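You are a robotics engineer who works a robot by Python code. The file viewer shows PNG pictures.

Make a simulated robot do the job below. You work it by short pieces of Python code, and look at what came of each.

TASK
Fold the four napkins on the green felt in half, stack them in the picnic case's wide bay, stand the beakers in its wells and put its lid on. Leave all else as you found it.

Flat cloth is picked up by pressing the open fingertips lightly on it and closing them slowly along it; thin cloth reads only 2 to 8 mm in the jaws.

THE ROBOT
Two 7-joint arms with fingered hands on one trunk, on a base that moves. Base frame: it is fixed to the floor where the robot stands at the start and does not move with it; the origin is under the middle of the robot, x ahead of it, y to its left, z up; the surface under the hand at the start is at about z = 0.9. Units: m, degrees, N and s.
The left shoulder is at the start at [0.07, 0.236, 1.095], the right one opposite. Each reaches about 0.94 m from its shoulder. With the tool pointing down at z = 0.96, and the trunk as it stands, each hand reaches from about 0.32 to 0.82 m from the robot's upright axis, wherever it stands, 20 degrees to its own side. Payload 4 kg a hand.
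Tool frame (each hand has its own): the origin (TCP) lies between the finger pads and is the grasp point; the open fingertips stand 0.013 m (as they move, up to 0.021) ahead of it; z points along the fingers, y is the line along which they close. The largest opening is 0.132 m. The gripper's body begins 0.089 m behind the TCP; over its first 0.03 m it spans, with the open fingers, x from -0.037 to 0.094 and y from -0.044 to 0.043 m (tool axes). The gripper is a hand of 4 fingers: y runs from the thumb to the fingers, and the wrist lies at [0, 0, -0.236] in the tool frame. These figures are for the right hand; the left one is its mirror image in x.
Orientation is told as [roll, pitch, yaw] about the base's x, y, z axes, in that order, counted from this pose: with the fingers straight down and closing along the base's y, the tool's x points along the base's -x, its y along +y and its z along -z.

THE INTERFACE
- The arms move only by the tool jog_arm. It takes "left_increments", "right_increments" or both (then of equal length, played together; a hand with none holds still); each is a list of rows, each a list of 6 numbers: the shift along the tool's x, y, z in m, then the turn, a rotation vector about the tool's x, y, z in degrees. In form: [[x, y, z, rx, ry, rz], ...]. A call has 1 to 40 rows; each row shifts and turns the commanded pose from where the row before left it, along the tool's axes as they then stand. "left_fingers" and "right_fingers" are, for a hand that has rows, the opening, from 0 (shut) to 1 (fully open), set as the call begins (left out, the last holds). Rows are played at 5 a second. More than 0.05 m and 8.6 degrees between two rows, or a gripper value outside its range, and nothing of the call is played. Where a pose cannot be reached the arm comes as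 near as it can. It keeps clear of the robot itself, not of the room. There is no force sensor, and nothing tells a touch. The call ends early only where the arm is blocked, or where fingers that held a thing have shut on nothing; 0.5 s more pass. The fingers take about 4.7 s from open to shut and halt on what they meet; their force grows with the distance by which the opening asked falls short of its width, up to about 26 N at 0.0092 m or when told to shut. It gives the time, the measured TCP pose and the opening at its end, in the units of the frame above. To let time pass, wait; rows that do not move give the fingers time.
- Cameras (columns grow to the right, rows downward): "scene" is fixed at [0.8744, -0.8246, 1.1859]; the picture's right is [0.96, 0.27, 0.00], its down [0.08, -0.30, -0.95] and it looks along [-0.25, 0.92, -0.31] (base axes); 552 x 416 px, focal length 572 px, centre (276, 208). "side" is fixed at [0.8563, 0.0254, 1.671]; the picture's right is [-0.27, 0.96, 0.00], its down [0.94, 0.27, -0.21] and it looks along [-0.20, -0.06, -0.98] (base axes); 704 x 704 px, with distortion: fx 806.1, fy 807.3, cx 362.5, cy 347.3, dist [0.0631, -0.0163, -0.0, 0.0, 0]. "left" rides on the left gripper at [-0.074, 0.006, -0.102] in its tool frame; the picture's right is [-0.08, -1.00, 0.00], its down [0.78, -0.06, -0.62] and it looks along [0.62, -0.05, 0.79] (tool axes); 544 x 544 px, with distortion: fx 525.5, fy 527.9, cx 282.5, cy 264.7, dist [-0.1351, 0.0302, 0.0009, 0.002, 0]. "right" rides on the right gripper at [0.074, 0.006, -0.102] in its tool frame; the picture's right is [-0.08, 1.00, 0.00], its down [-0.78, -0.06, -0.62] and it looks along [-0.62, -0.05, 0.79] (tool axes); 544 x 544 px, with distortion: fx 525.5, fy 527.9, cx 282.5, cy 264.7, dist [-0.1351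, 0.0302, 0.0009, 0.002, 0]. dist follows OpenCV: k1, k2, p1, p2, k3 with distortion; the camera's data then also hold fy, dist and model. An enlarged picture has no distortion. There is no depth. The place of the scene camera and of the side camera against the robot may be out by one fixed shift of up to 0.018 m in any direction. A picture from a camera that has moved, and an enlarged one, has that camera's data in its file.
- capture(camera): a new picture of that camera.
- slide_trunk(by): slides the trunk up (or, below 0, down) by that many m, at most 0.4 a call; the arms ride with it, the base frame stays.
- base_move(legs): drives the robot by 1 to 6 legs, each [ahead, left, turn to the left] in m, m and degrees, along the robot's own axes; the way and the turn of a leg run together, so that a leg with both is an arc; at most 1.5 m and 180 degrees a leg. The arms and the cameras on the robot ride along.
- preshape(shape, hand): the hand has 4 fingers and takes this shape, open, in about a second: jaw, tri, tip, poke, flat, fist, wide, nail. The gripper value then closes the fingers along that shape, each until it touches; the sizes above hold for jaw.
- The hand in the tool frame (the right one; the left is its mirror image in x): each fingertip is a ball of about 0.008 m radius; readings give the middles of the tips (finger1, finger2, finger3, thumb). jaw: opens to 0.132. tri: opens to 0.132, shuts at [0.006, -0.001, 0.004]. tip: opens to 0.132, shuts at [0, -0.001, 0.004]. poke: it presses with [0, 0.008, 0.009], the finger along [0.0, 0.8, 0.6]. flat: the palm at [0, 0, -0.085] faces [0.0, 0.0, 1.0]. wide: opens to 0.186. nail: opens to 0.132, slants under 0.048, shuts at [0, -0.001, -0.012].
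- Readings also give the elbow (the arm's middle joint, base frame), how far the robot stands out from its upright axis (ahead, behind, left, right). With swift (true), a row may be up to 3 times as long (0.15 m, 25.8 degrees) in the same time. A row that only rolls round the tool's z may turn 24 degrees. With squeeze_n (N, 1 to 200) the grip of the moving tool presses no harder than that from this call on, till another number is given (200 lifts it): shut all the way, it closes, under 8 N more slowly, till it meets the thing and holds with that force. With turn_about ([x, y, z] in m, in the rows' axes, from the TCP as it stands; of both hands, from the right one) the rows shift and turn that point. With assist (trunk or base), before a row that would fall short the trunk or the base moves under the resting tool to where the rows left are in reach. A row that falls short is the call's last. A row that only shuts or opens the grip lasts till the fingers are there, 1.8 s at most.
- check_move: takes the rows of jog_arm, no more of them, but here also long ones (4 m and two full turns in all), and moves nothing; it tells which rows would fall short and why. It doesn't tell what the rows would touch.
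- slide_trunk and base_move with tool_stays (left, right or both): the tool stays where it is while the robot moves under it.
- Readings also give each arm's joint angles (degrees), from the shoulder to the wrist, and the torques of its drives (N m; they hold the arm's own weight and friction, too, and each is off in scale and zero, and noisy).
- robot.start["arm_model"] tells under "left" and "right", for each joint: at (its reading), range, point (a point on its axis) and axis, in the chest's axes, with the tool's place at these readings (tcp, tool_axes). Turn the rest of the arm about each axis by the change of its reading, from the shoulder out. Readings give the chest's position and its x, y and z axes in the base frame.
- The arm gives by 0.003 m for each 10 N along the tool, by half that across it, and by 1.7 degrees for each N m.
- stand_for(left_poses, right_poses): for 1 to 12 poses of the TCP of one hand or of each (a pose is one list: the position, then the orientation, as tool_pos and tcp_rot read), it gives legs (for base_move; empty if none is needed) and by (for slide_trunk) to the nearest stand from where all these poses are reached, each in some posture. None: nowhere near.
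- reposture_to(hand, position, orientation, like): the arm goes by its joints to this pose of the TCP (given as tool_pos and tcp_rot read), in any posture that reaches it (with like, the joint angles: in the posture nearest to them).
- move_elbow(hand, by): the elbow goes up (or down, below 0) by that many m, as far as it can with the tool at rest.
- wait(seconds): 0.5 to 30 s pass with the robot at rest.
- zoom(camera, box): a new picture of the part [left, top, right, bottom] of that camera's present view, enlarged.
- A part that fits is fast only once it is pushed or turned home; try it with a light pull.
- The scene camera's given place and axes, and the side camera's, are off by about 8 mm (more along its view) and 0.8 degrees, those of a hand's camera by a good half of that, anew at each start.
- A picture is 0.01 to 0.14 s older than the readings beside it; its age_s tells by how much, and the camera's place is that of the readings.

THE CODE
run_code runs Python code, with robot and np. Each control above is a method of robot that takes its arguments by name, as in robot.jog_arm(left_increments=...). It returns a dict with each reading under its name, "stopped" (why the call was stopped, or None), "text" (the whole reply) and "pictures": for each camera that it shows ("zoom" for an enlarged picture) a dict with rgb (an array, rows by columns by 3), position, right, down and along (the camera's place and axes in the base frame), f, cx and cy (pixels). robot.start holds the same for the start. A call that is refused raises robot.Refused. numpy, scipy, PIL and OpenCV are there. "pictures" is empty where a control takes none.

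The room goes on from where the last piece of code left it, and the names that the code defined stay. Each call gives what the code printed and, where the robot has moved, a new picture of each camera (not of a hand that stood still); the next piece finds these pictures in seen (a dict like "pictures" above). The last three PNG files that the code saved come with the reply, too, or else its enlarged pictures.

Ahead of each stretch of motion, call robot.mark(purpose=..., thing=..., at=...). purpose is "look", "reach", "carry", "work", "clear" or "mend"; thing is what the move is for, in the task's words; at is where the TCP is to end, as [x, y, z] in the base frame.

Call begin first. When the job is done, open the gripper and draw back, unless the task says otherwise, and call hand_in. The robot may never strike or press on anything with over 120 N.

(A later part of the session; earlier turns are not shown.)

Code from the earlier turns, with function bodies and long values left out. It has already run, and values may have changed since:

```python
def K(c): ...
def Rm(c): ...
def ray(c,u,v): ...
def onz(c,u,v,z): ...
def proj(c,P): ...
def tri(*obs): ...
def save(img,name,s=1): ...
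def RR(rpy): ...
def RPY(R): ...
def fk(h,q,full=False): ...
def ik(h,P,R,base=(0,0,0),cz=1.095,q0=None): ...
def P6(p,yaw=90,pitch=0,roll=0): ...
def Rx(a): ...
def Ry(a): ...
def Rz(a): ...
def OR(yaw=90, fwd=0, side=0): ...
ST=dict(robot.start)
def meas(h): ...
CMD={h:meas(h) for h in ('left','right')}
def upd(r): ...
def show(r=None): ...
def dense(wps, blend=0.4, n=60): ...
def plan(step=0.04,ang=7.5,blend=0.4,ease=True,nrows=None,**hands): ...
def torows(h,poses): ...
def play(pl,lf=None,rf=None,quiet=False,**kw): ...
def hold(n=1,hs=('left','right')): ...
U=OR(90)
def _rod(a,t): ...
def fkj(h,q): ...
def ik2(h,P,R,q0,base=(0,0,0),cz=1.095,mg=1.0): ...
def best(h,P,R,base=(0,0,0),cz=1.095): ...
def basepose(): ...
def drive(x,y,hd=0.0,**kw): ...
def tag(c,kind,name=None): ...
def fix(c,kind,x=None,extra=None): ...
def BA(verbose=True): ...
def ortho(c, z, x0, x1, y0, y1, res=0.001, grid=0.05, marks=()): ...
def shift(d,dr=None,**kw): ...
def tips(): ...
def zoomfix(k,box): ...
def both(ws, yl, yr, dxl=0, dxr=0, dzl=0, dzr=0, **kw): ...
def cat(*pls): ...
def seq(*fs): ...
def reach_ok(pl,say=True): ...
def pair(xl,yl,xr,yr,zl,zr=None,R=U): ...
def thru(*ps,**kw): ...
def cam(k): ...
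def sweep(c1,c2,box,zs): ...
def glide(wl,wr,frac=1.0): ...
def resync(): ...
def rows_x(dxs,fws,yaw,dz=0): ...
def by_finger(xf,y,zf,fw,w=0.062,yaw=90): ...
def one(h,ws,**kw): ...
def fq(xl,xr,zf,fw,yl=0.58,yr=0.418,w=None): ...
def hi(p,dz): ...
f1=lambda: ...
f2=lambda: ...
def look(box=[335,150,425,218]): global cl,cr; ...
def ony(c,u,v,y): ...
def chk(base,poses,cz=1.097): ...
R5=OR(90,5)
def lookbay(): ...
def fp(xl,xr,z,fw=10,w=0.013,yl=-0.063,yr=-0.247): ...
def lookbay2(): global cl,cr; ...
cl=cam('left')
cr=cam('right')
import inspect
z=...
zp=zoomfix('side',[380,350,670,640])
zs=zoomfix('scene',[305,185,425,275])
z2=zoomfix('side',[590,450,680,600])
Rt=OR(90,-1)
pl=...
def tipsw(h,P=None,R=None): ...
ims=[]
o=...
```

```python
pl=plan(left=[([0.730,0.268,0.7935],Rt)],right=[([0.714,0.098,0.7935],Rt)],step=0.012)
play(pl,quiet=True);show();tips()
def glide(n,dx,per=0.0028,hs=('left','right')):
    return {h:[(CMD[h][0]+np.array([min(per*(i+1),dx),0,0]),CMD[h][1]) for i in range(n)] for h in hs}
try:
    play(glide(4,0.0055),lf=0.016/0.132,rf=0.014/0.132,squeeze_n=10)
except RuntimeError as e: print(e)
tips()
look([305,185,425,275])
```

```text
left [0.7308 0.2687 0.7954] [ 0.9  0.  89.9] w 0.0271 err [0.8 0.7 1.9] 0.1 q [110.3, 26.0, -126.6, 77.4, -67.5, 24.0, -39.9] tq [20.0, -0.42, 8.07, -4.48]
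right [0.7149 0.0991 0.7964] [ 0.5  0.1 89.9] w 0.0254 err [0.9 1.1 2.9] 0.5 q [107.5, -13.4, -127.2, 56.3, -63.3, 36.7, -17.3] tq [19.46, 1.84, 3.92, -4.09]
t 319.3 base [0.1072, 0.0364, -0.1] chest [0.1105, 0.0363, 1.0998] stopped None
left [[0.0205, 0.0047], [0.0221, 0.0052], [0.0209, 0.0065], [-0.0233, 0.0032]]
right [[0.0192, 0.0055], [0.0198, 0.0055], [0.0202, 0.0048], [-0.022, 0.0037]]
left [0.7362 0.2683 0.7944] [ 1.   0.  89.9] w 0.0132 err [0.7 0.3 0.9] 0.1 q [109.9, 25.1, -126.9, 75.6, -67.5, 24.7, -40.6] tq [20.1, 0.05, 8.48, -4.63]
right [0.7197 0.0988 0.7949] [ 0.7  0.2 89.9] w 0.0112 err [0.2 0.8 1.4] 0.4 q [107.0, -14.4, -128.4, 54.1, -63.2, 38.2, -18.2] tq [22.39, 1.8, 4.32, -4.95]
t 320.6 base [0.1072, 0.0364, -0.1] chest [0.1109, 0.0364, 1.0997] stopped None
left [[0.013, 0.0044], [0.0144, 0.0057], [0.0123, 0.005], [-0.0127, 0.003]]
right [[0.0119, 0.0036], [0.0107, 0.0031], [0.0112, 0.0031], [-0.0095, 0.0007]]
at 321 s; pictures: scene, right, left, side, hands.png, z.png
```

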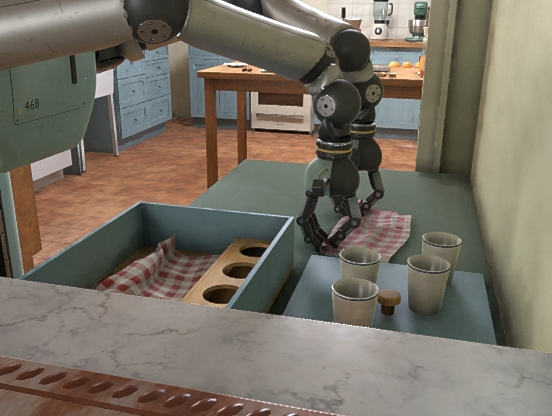

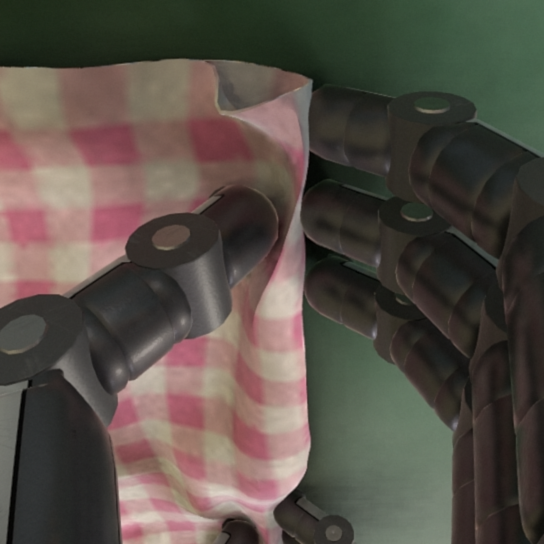

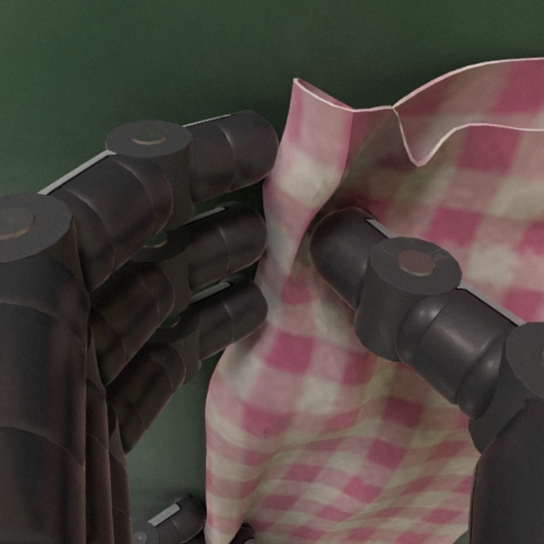

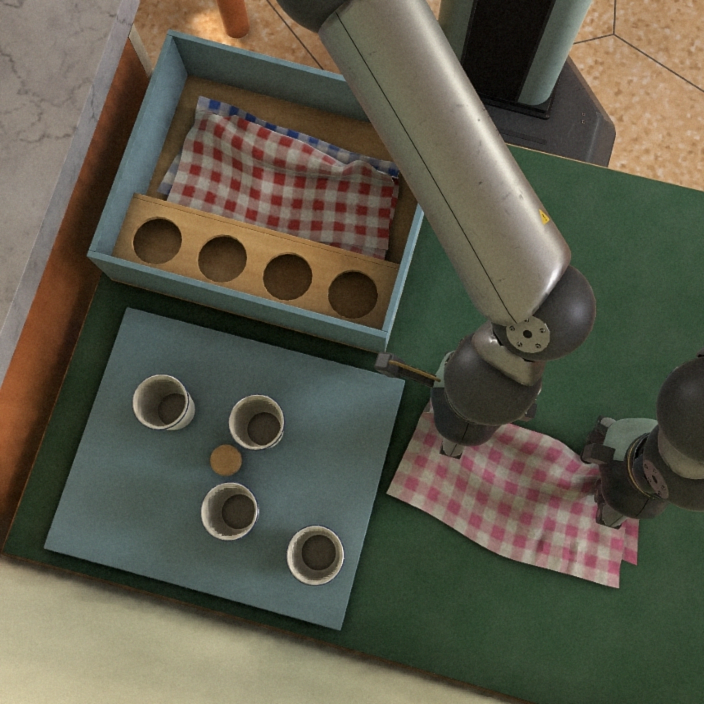

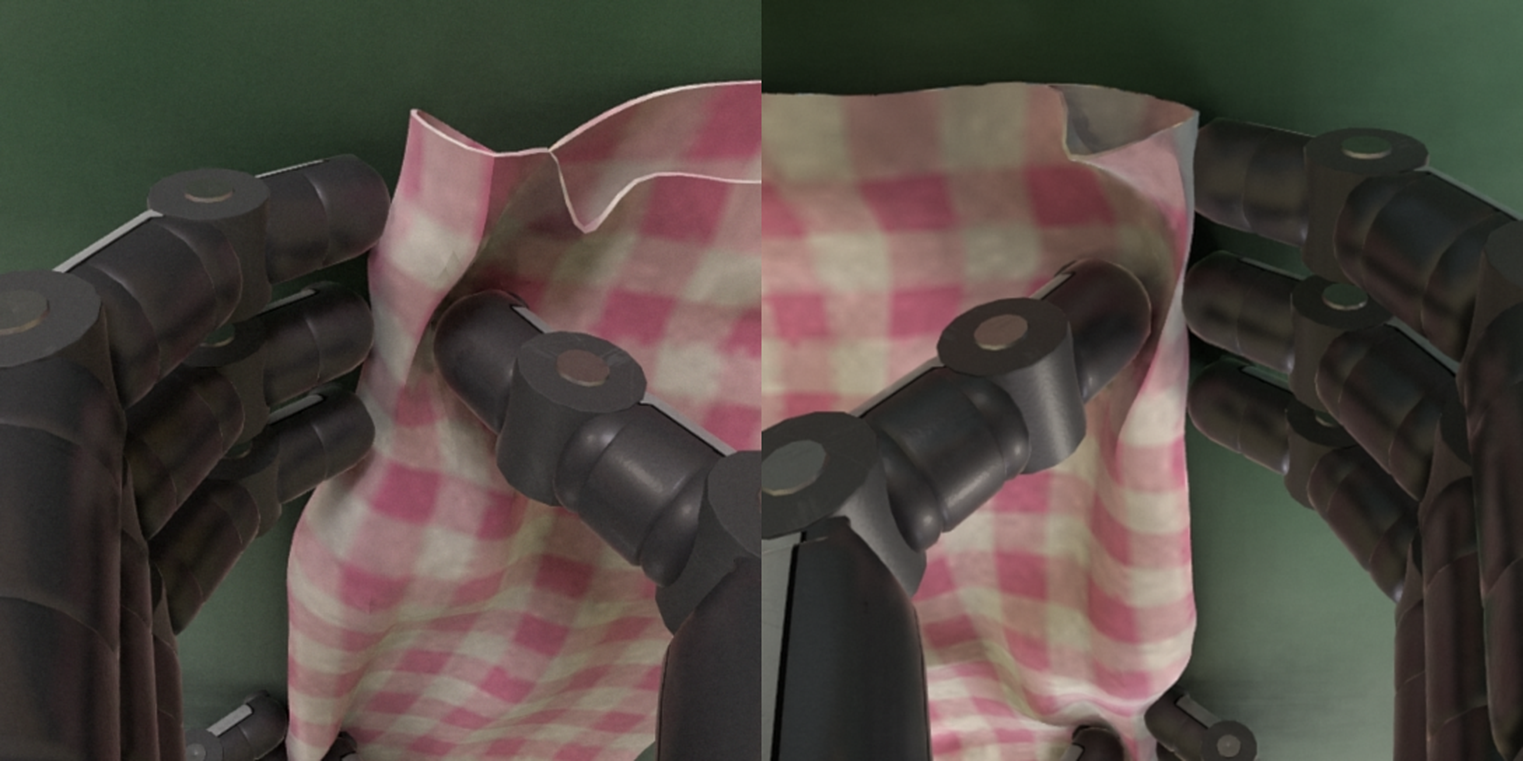

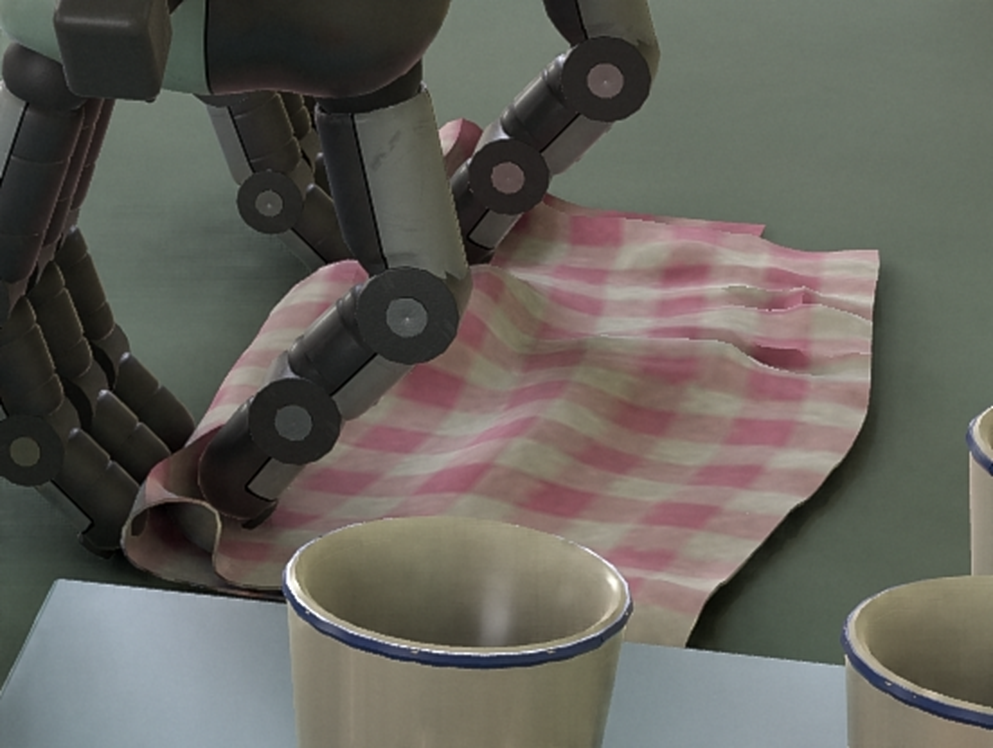

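```python
try:
    play(glide(5,0.003),lf=0.0,rf=0.0,squeeze_n=10)
except RuntimeError as e: print(e)
tips()
look([305,185,425,275])
```

```text
left [0.7388 0.2682 0.7941] [ 0.9  0.  89.9] w 0.0053 err [0.3 0.2 0.6] 0.1 q [109.7, 24.7, -127.0, 74.7, -67.4, 25.0, -41.0] tq [19.55, 0.89, 7.52, -5.24]
right [0.7229 0.0996 0.7955] [ 0.7  0.1 89.9] w 0.005 err [0.4 1.6 2. ] 0.3 q [106.8, -14.9, -129.1, 52.8, -63.1, 38.9, -18.7] tq [21.07, 2.62, 3.47, -4.5]
t 323.0 base [0.1072, 0.0364, -0.1] chest [0.1108, 0.0364, 1.0997] stopped None
left [[0.0059, 0.003], [0.0111, 0.0055], [0.0069, 0.0043], [-0.0068, 0.0015]]
right [[0.0072, 0.0038], [0.0103, 0.005], [0.0054, 0.0038], [-0.0064, 0.0004]]
at 323 s; pictures: scene, right, left, side, hands.png, z.png
```

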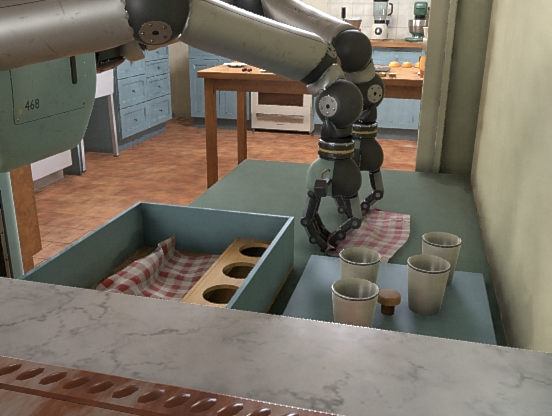

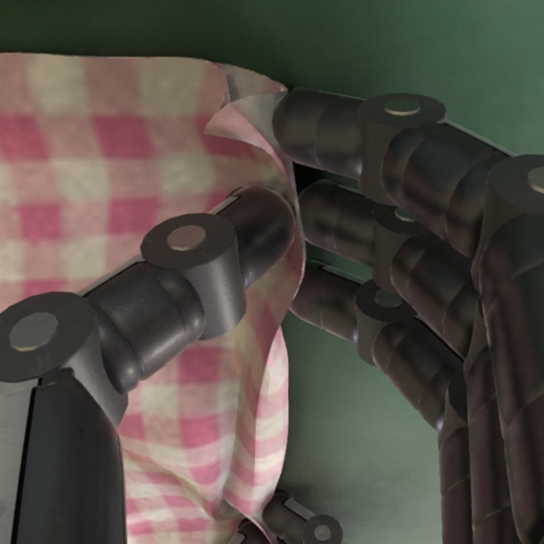

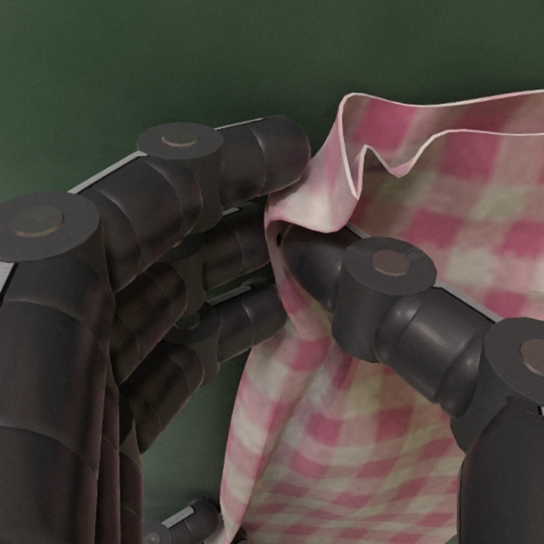

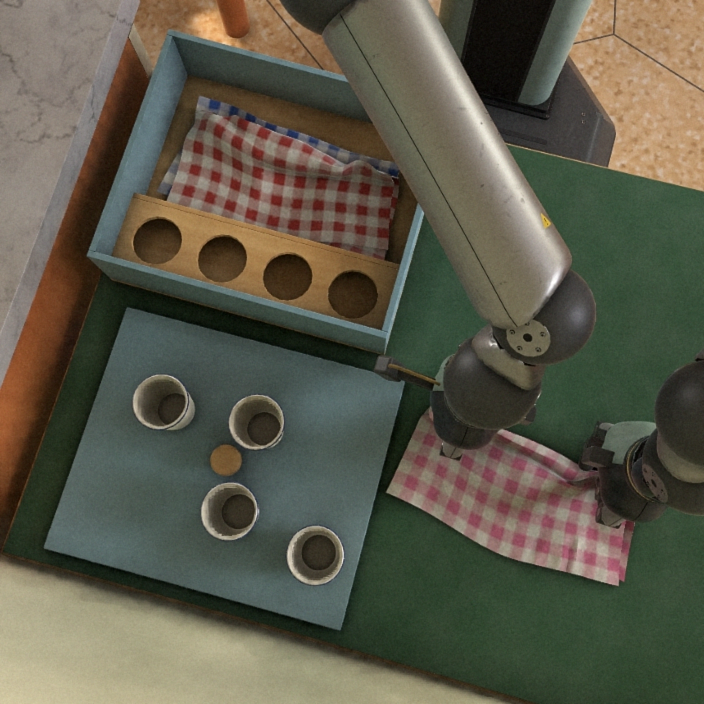

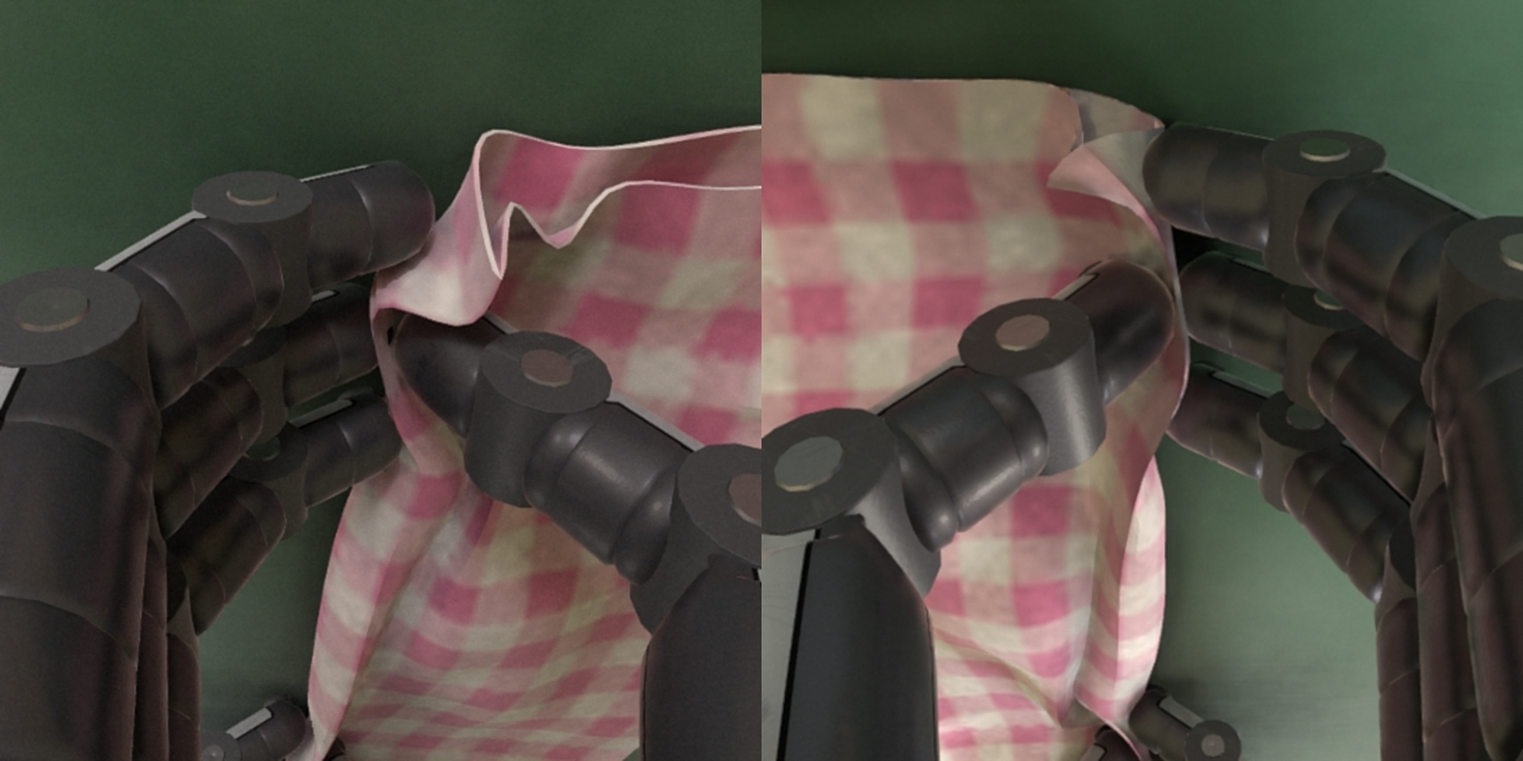

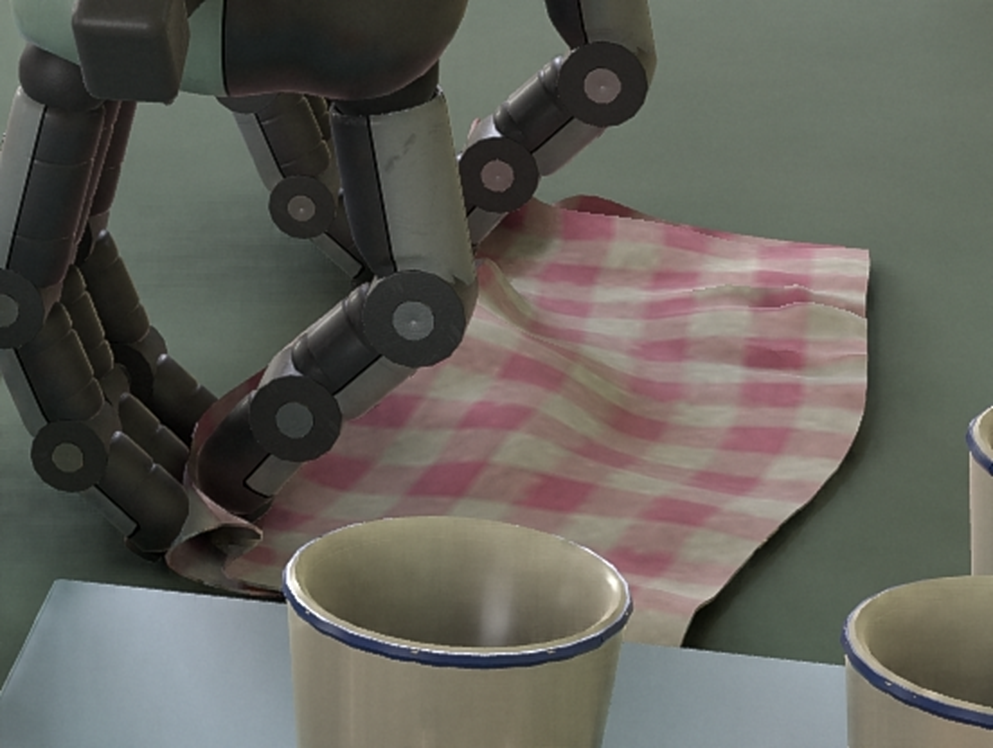

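```python
robot.mark(purpose='carry',thing='pink napkin',at=[0.603,-0.073,0.995])
p1=plan(left=[([0.735,0.268,0.83],U),([0.705,0.268,0.90],U),([0.655,0.266,0.975],R5),([0.615,0.235,1.035],R5)],
        right=[([0.722,0.098,0.83],U),([0.70,0.097,0.90],U),([0.655,0.094,0.975],R5),([0.615,0.063,1.035],R5)],step=0.022)
print(len(p1['left']))
if reach_ok(p1):
    play(p1)
tips()
look([200,40,400,230])
```

```text
14
left [0.6151 0.236  1.0355] [-4.9 -0.1 89.9] w 0.0003 err [0.1 1.  0.5] 0.2 q [146.4, 31.8, -124.6, 105.2, -75.9, 39.4, -25.0] tq [13.27, -1.86, 8.05, -6.58]
right [0.6147 0.0642 1.0358] [-4.9 -0.1 90. ] w 0.004 err [-0.3  1.2  0.8] 0.1 q [139.8, 2.1, -114.0, 87.9, -69.8, 45.5, -5.7] tq [16.81, 4.28, 5.17, -6.23]
t 326.3 base [0.1072, 0.0364, -0.1] chest [0.1097, 0.036, 1.0993] stopped None
left [[0.0025, 0.0023], [0.0114, 0.0057], [0.0044, 0.0044], [-0.0073, 0.0024]]
right [[0.0055, 0.0037], [0.0103, 0.005], [0.0048, 0.0036], [-0.0064, 0.0004]]
at 327 s; pictures: scene, right, left, side, hands.png, z.png
```

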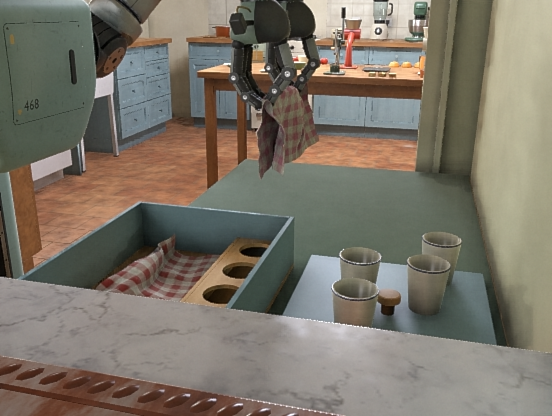

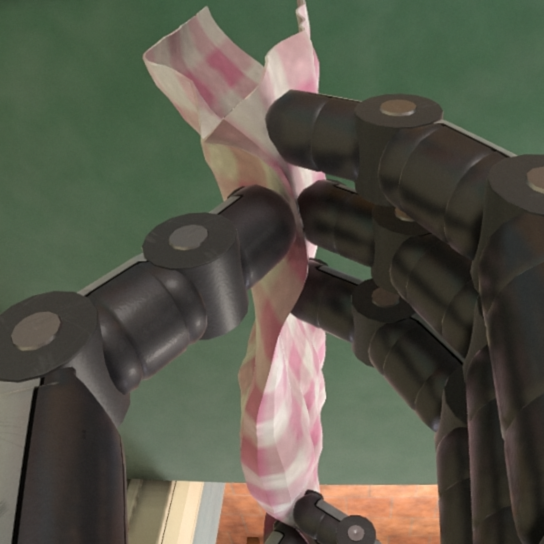

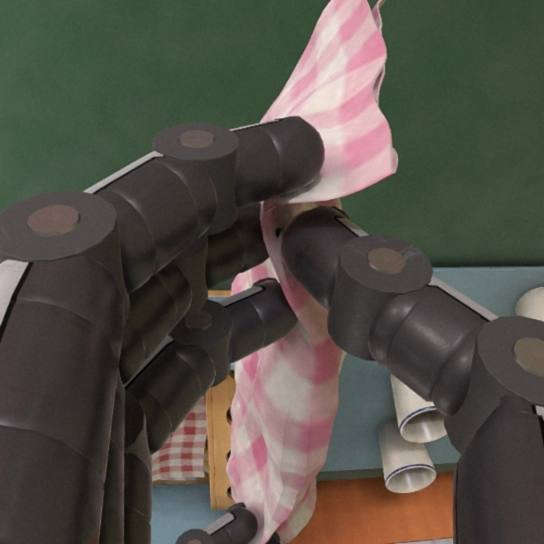

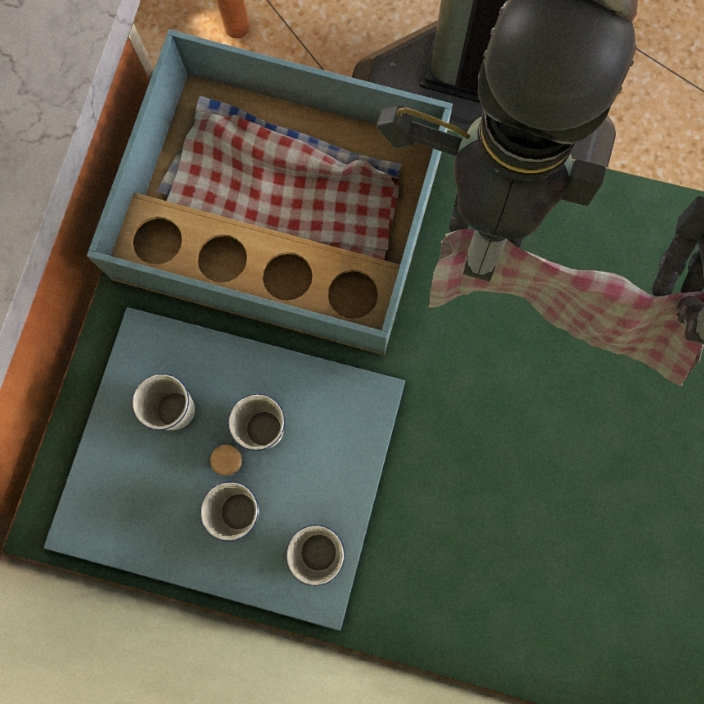

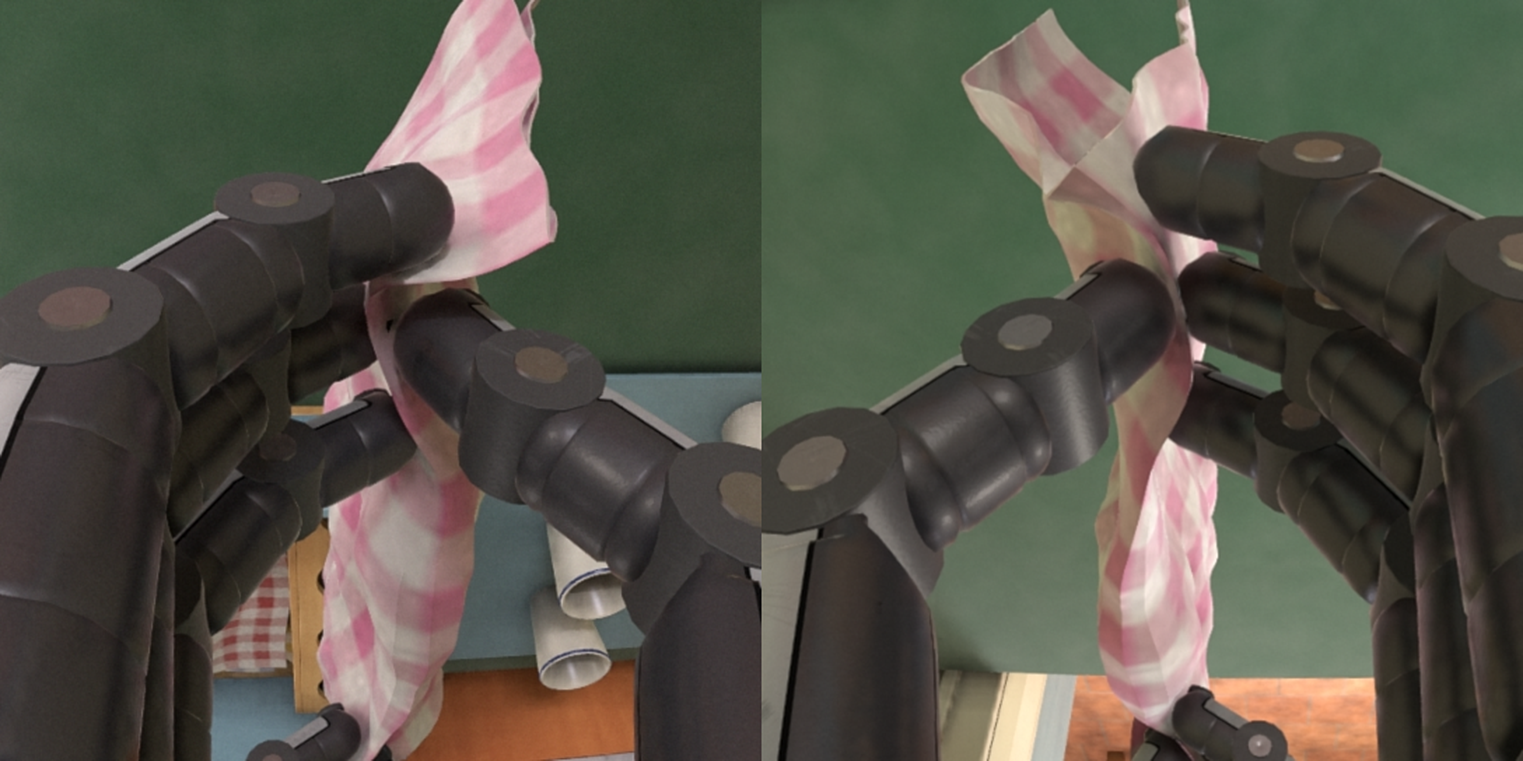

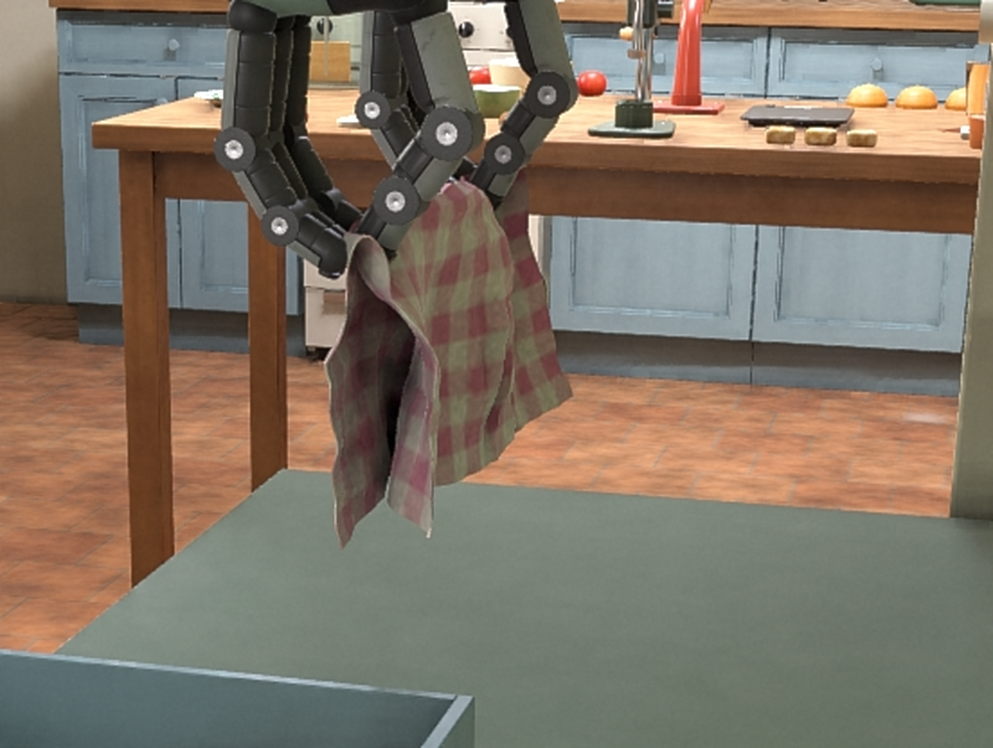

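```python
yl,yr=-0.075,-0.247
pl=plan(left=[([0.603,0.12,1.04],U),([0.596,-0.045,1.035],U),([0.594,yl,1.02],U),([0.592,yl,0.985],R5)],
        right=[([0.603,0.12-0.172,1.04],U),([0.598,-0.045-0.172,1.035],U),([0.598,yr,1.02],U),([0.598,yr,0.985],R5)],step=0.035)
print(len(pl['left']))
if reach_ok(pl):
    play(pl)
tips()
zd=zoomfix('side',[100,20,460,380]);save(np.clip(zd['rgb']*1.3,0,255),'side.png',1.4)
look([120,90,320,300]);zs=z if False else zoomfix('scene',[120,90,320,300])
```

```text
11
left [ 0.5927 -0.076   0.9856] [-5.2  0.1 90. ] w 0.0003 err [ 0.7 -1.   0.6] 0.2 q [134.8, -7.9, -110.9, 84.4, -66.8, 41.4, 3.8] tq [15.12, 8.5, 7.22, -7.18]
right [ 0.5982 -0.2453  0.9855] [-5.  -0.1 90. ] w 0.004 err [0.2 1.7 0.5] 0.1 q [149.6, 42.5, -134.7, 113.2, -72.4, 32.9, -29.6] tq [13.82, -7.31, 7.52, -4.91]
t 330.0 base [0.1072, 0.0364, -0.1] chest [0.1097, 0.0333, 1.099] stopped None
left [[0.0025, 0.0023], [0.0114, 0.0057], [0.0044, 0.0044], [-0.0073, 0.0024]]
right [[0.0055, 0.0037], [0.0103, 0.005], [0.0048, 0.0036], [-0.0064, 0.0004]]
at 330 s; pictures: scene, right, left, side, side.png, hands.png, z.png
```

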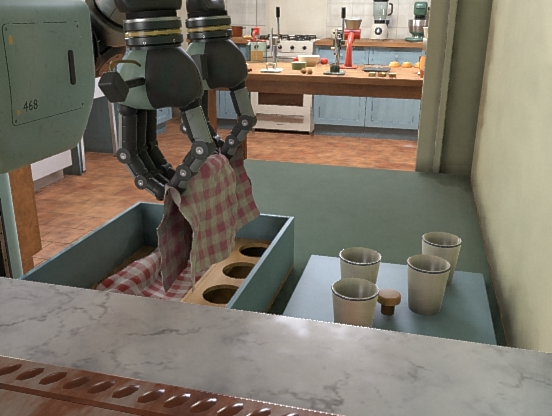

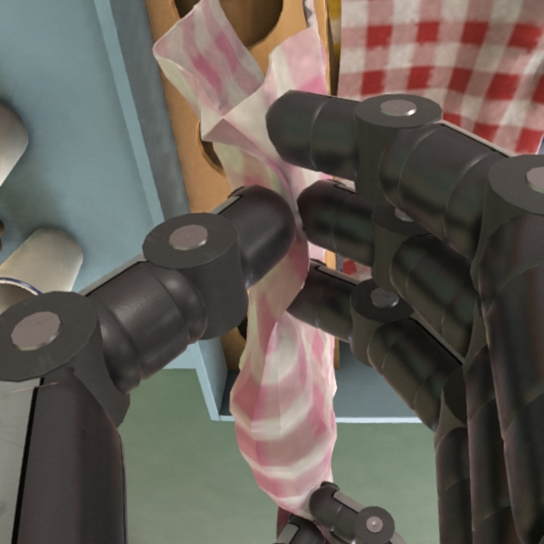

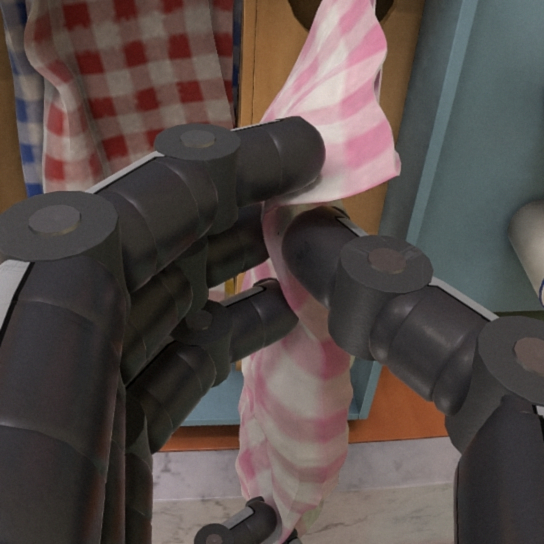

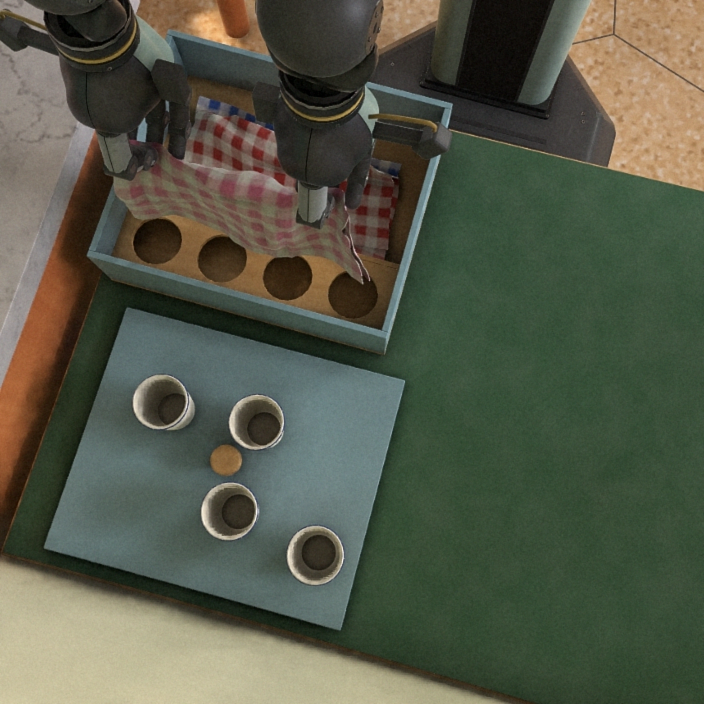

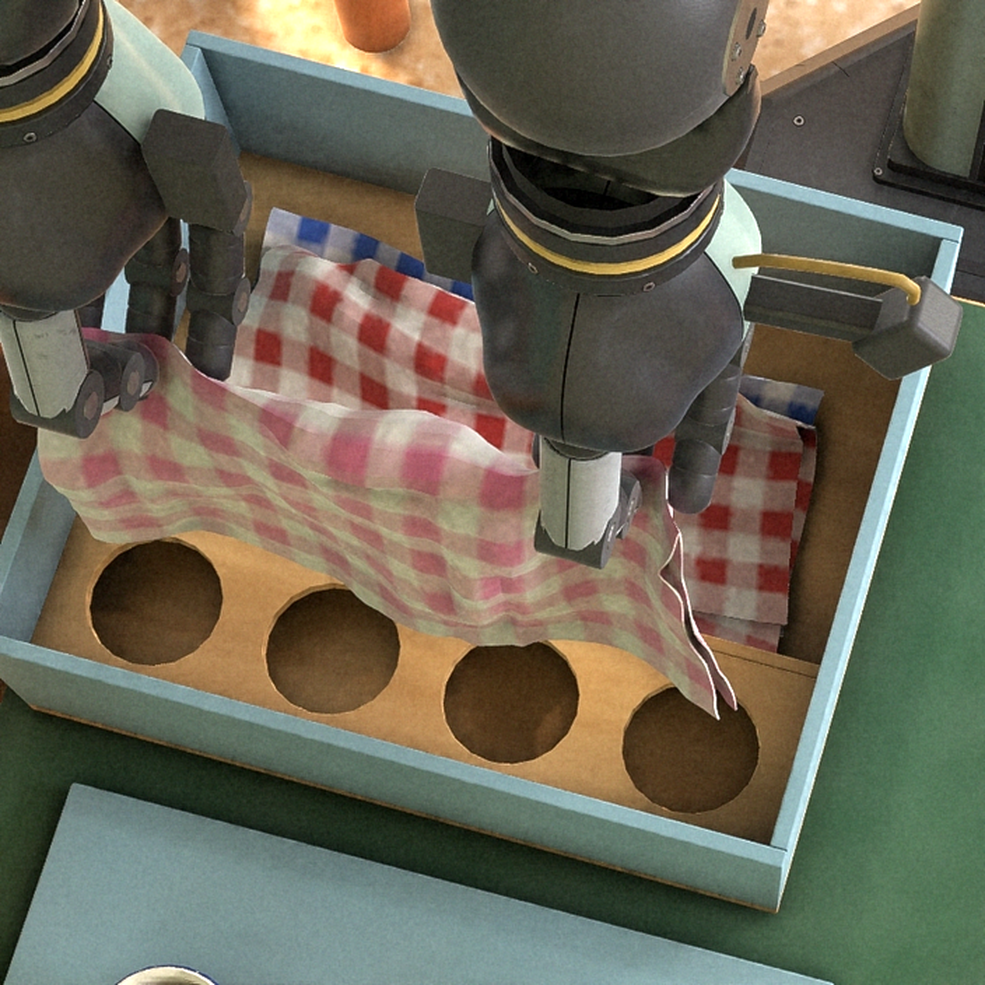

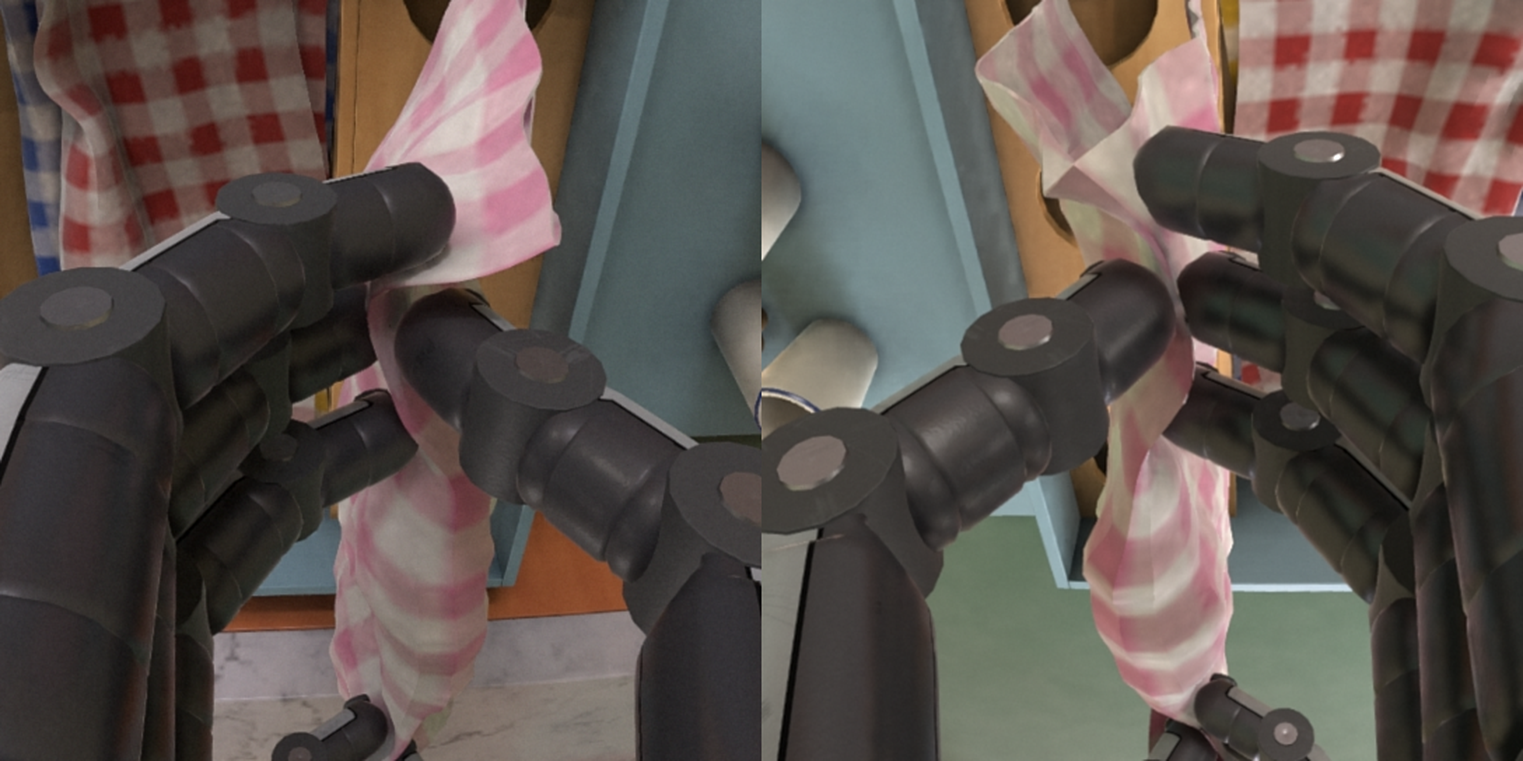

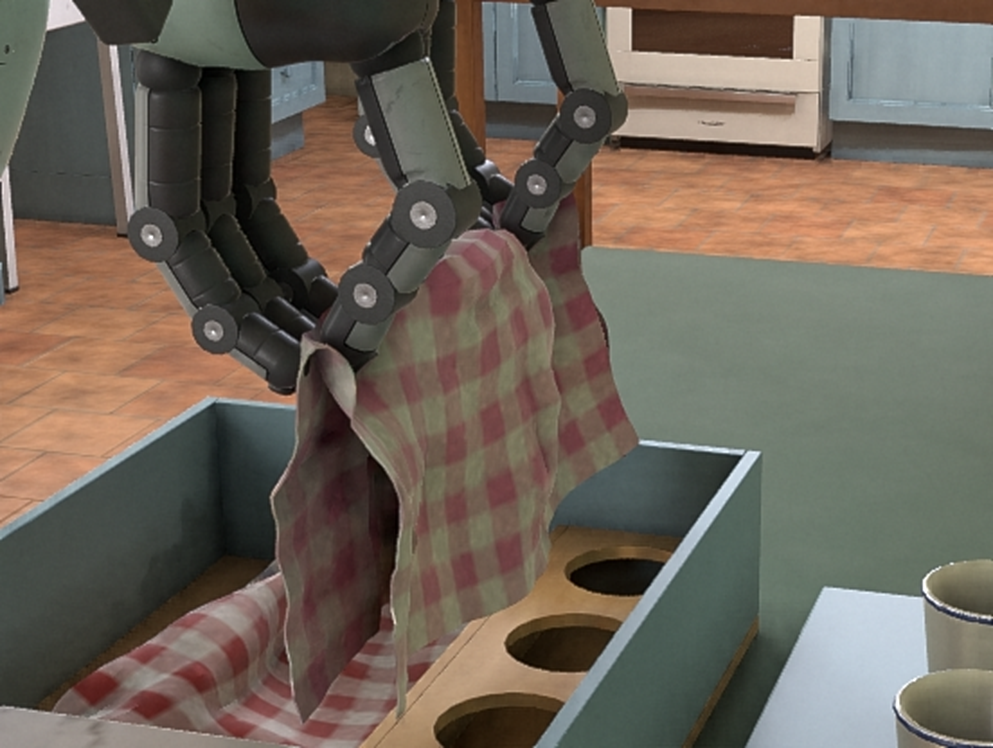

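```python
print('L top',tri((zs,638/1.8,443/1.8),(zd,718/1.4,718/1.4)))
print('L bottom?',[onz(zd,736/1.4,709/1.4,z).round(4) for z in (0.87,0.88,0.89)])
print('R top',tri((zs,400/1.8,717/1.8),(zd,98/1.4,538/1.4)))
print('R bottom',ony(zs,305/1.8,721/1.8,-0.28),ony(zs,305/1.8,721/1.8,-0.27))
print('mid',tri((zs,548/1.8,562/1.8),(zd,500/1.4,646/1.4)))
```

```text
L top (array([ 0.631 , -0.0353,  0.8827]), [0.0004, 0.0004])
L bottom? [array([ 0.6225, -0.0308,  0.87  ]), array([ 0.6254, -0.0301,  0.88  ]), array([ 0.6284, -0.0293,  0.89  ])]
R top (array([ 0.6269, -0.28  ,  0.8751]), [0.0003, 0.0003])
R bottom [ 0.5941 -0.28    0.8686] [ 0.5889 -0.27    0.8628]
mid (array([ 0.6215, -0.1241,  0.8633]), [0.0001, 0.0001])
at 330 s; pictures: none, as the robot has not moved
```

```python
robot.mark(purpose='carry',thing='pink napkin',at=[0.478,-0.075,0.835])
L=[(0.574,-0.076,0.960,R5),(0.555,-0.077,0.935,R5),(0.540,-0.077,0.912,R5),(0.519,-0.076,0.884,R5),(0.497,-0.075,0.856,OR(90,3)),(0.478,-0.075,0.835,U)]
Rr=[(0.595,-0.246,0.957,R5),(0.589,-0.245,0.932,R5),(0.571,-0.245,0.910,R5),(0.538,-0.246,0.880,R5),(0.503,-0.247,0.852,OR(90,3)),(0.478,-0.247,0.833,U)]
pl=plan(left=[([x,y,z],R) for x,y,z,R in L],right=[([x,y,z],R) for x,y,z,R in Rr],step=0.02,blend=0.5)
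print(len(pl['left']))
if reach_ok(pl):
    play(pl)
tips()
lookbay2()
```

```text
12
left [ 0.4783 -0.0751  0.836 ] [ 0.  -0.2 89.9] w 0.0 err [ 0.3 -0.1  1. ] 0.2 q [120.0, -7.6, -108.0, 106.0, -60.6, 22.6, 24.8] tq [14.79, 7.03, 8.74, -4.01]
right [ 0.4779 -0.2455  0.8332] [ 0.2  0.  89.9] w 0.004 err [-0.1  1.5  0.2] 0.2 q [134.4, 57.0, -132.7, 138.0, -71.1, 12.4, -15.7] tq [12.02, -7.76, 6.95, -1.64]
t 333.7 base [0.1072, 0.0364, -0.1] chest [0.1091, 0.033, 1.0997] stopped None
left [[0.0025, 0.0023], [0.0114, 0.0057], [0.0044, 0.0044], [-0.0073, 0.0024]]
right [[0.0055, 0.0037], [0.0103, 0.005], [0.0038, 0.0028], [-0.0064, 0.0004]]
at 334 s; pictures: scene, right, left, side, side.png, hands.png, z.png
```

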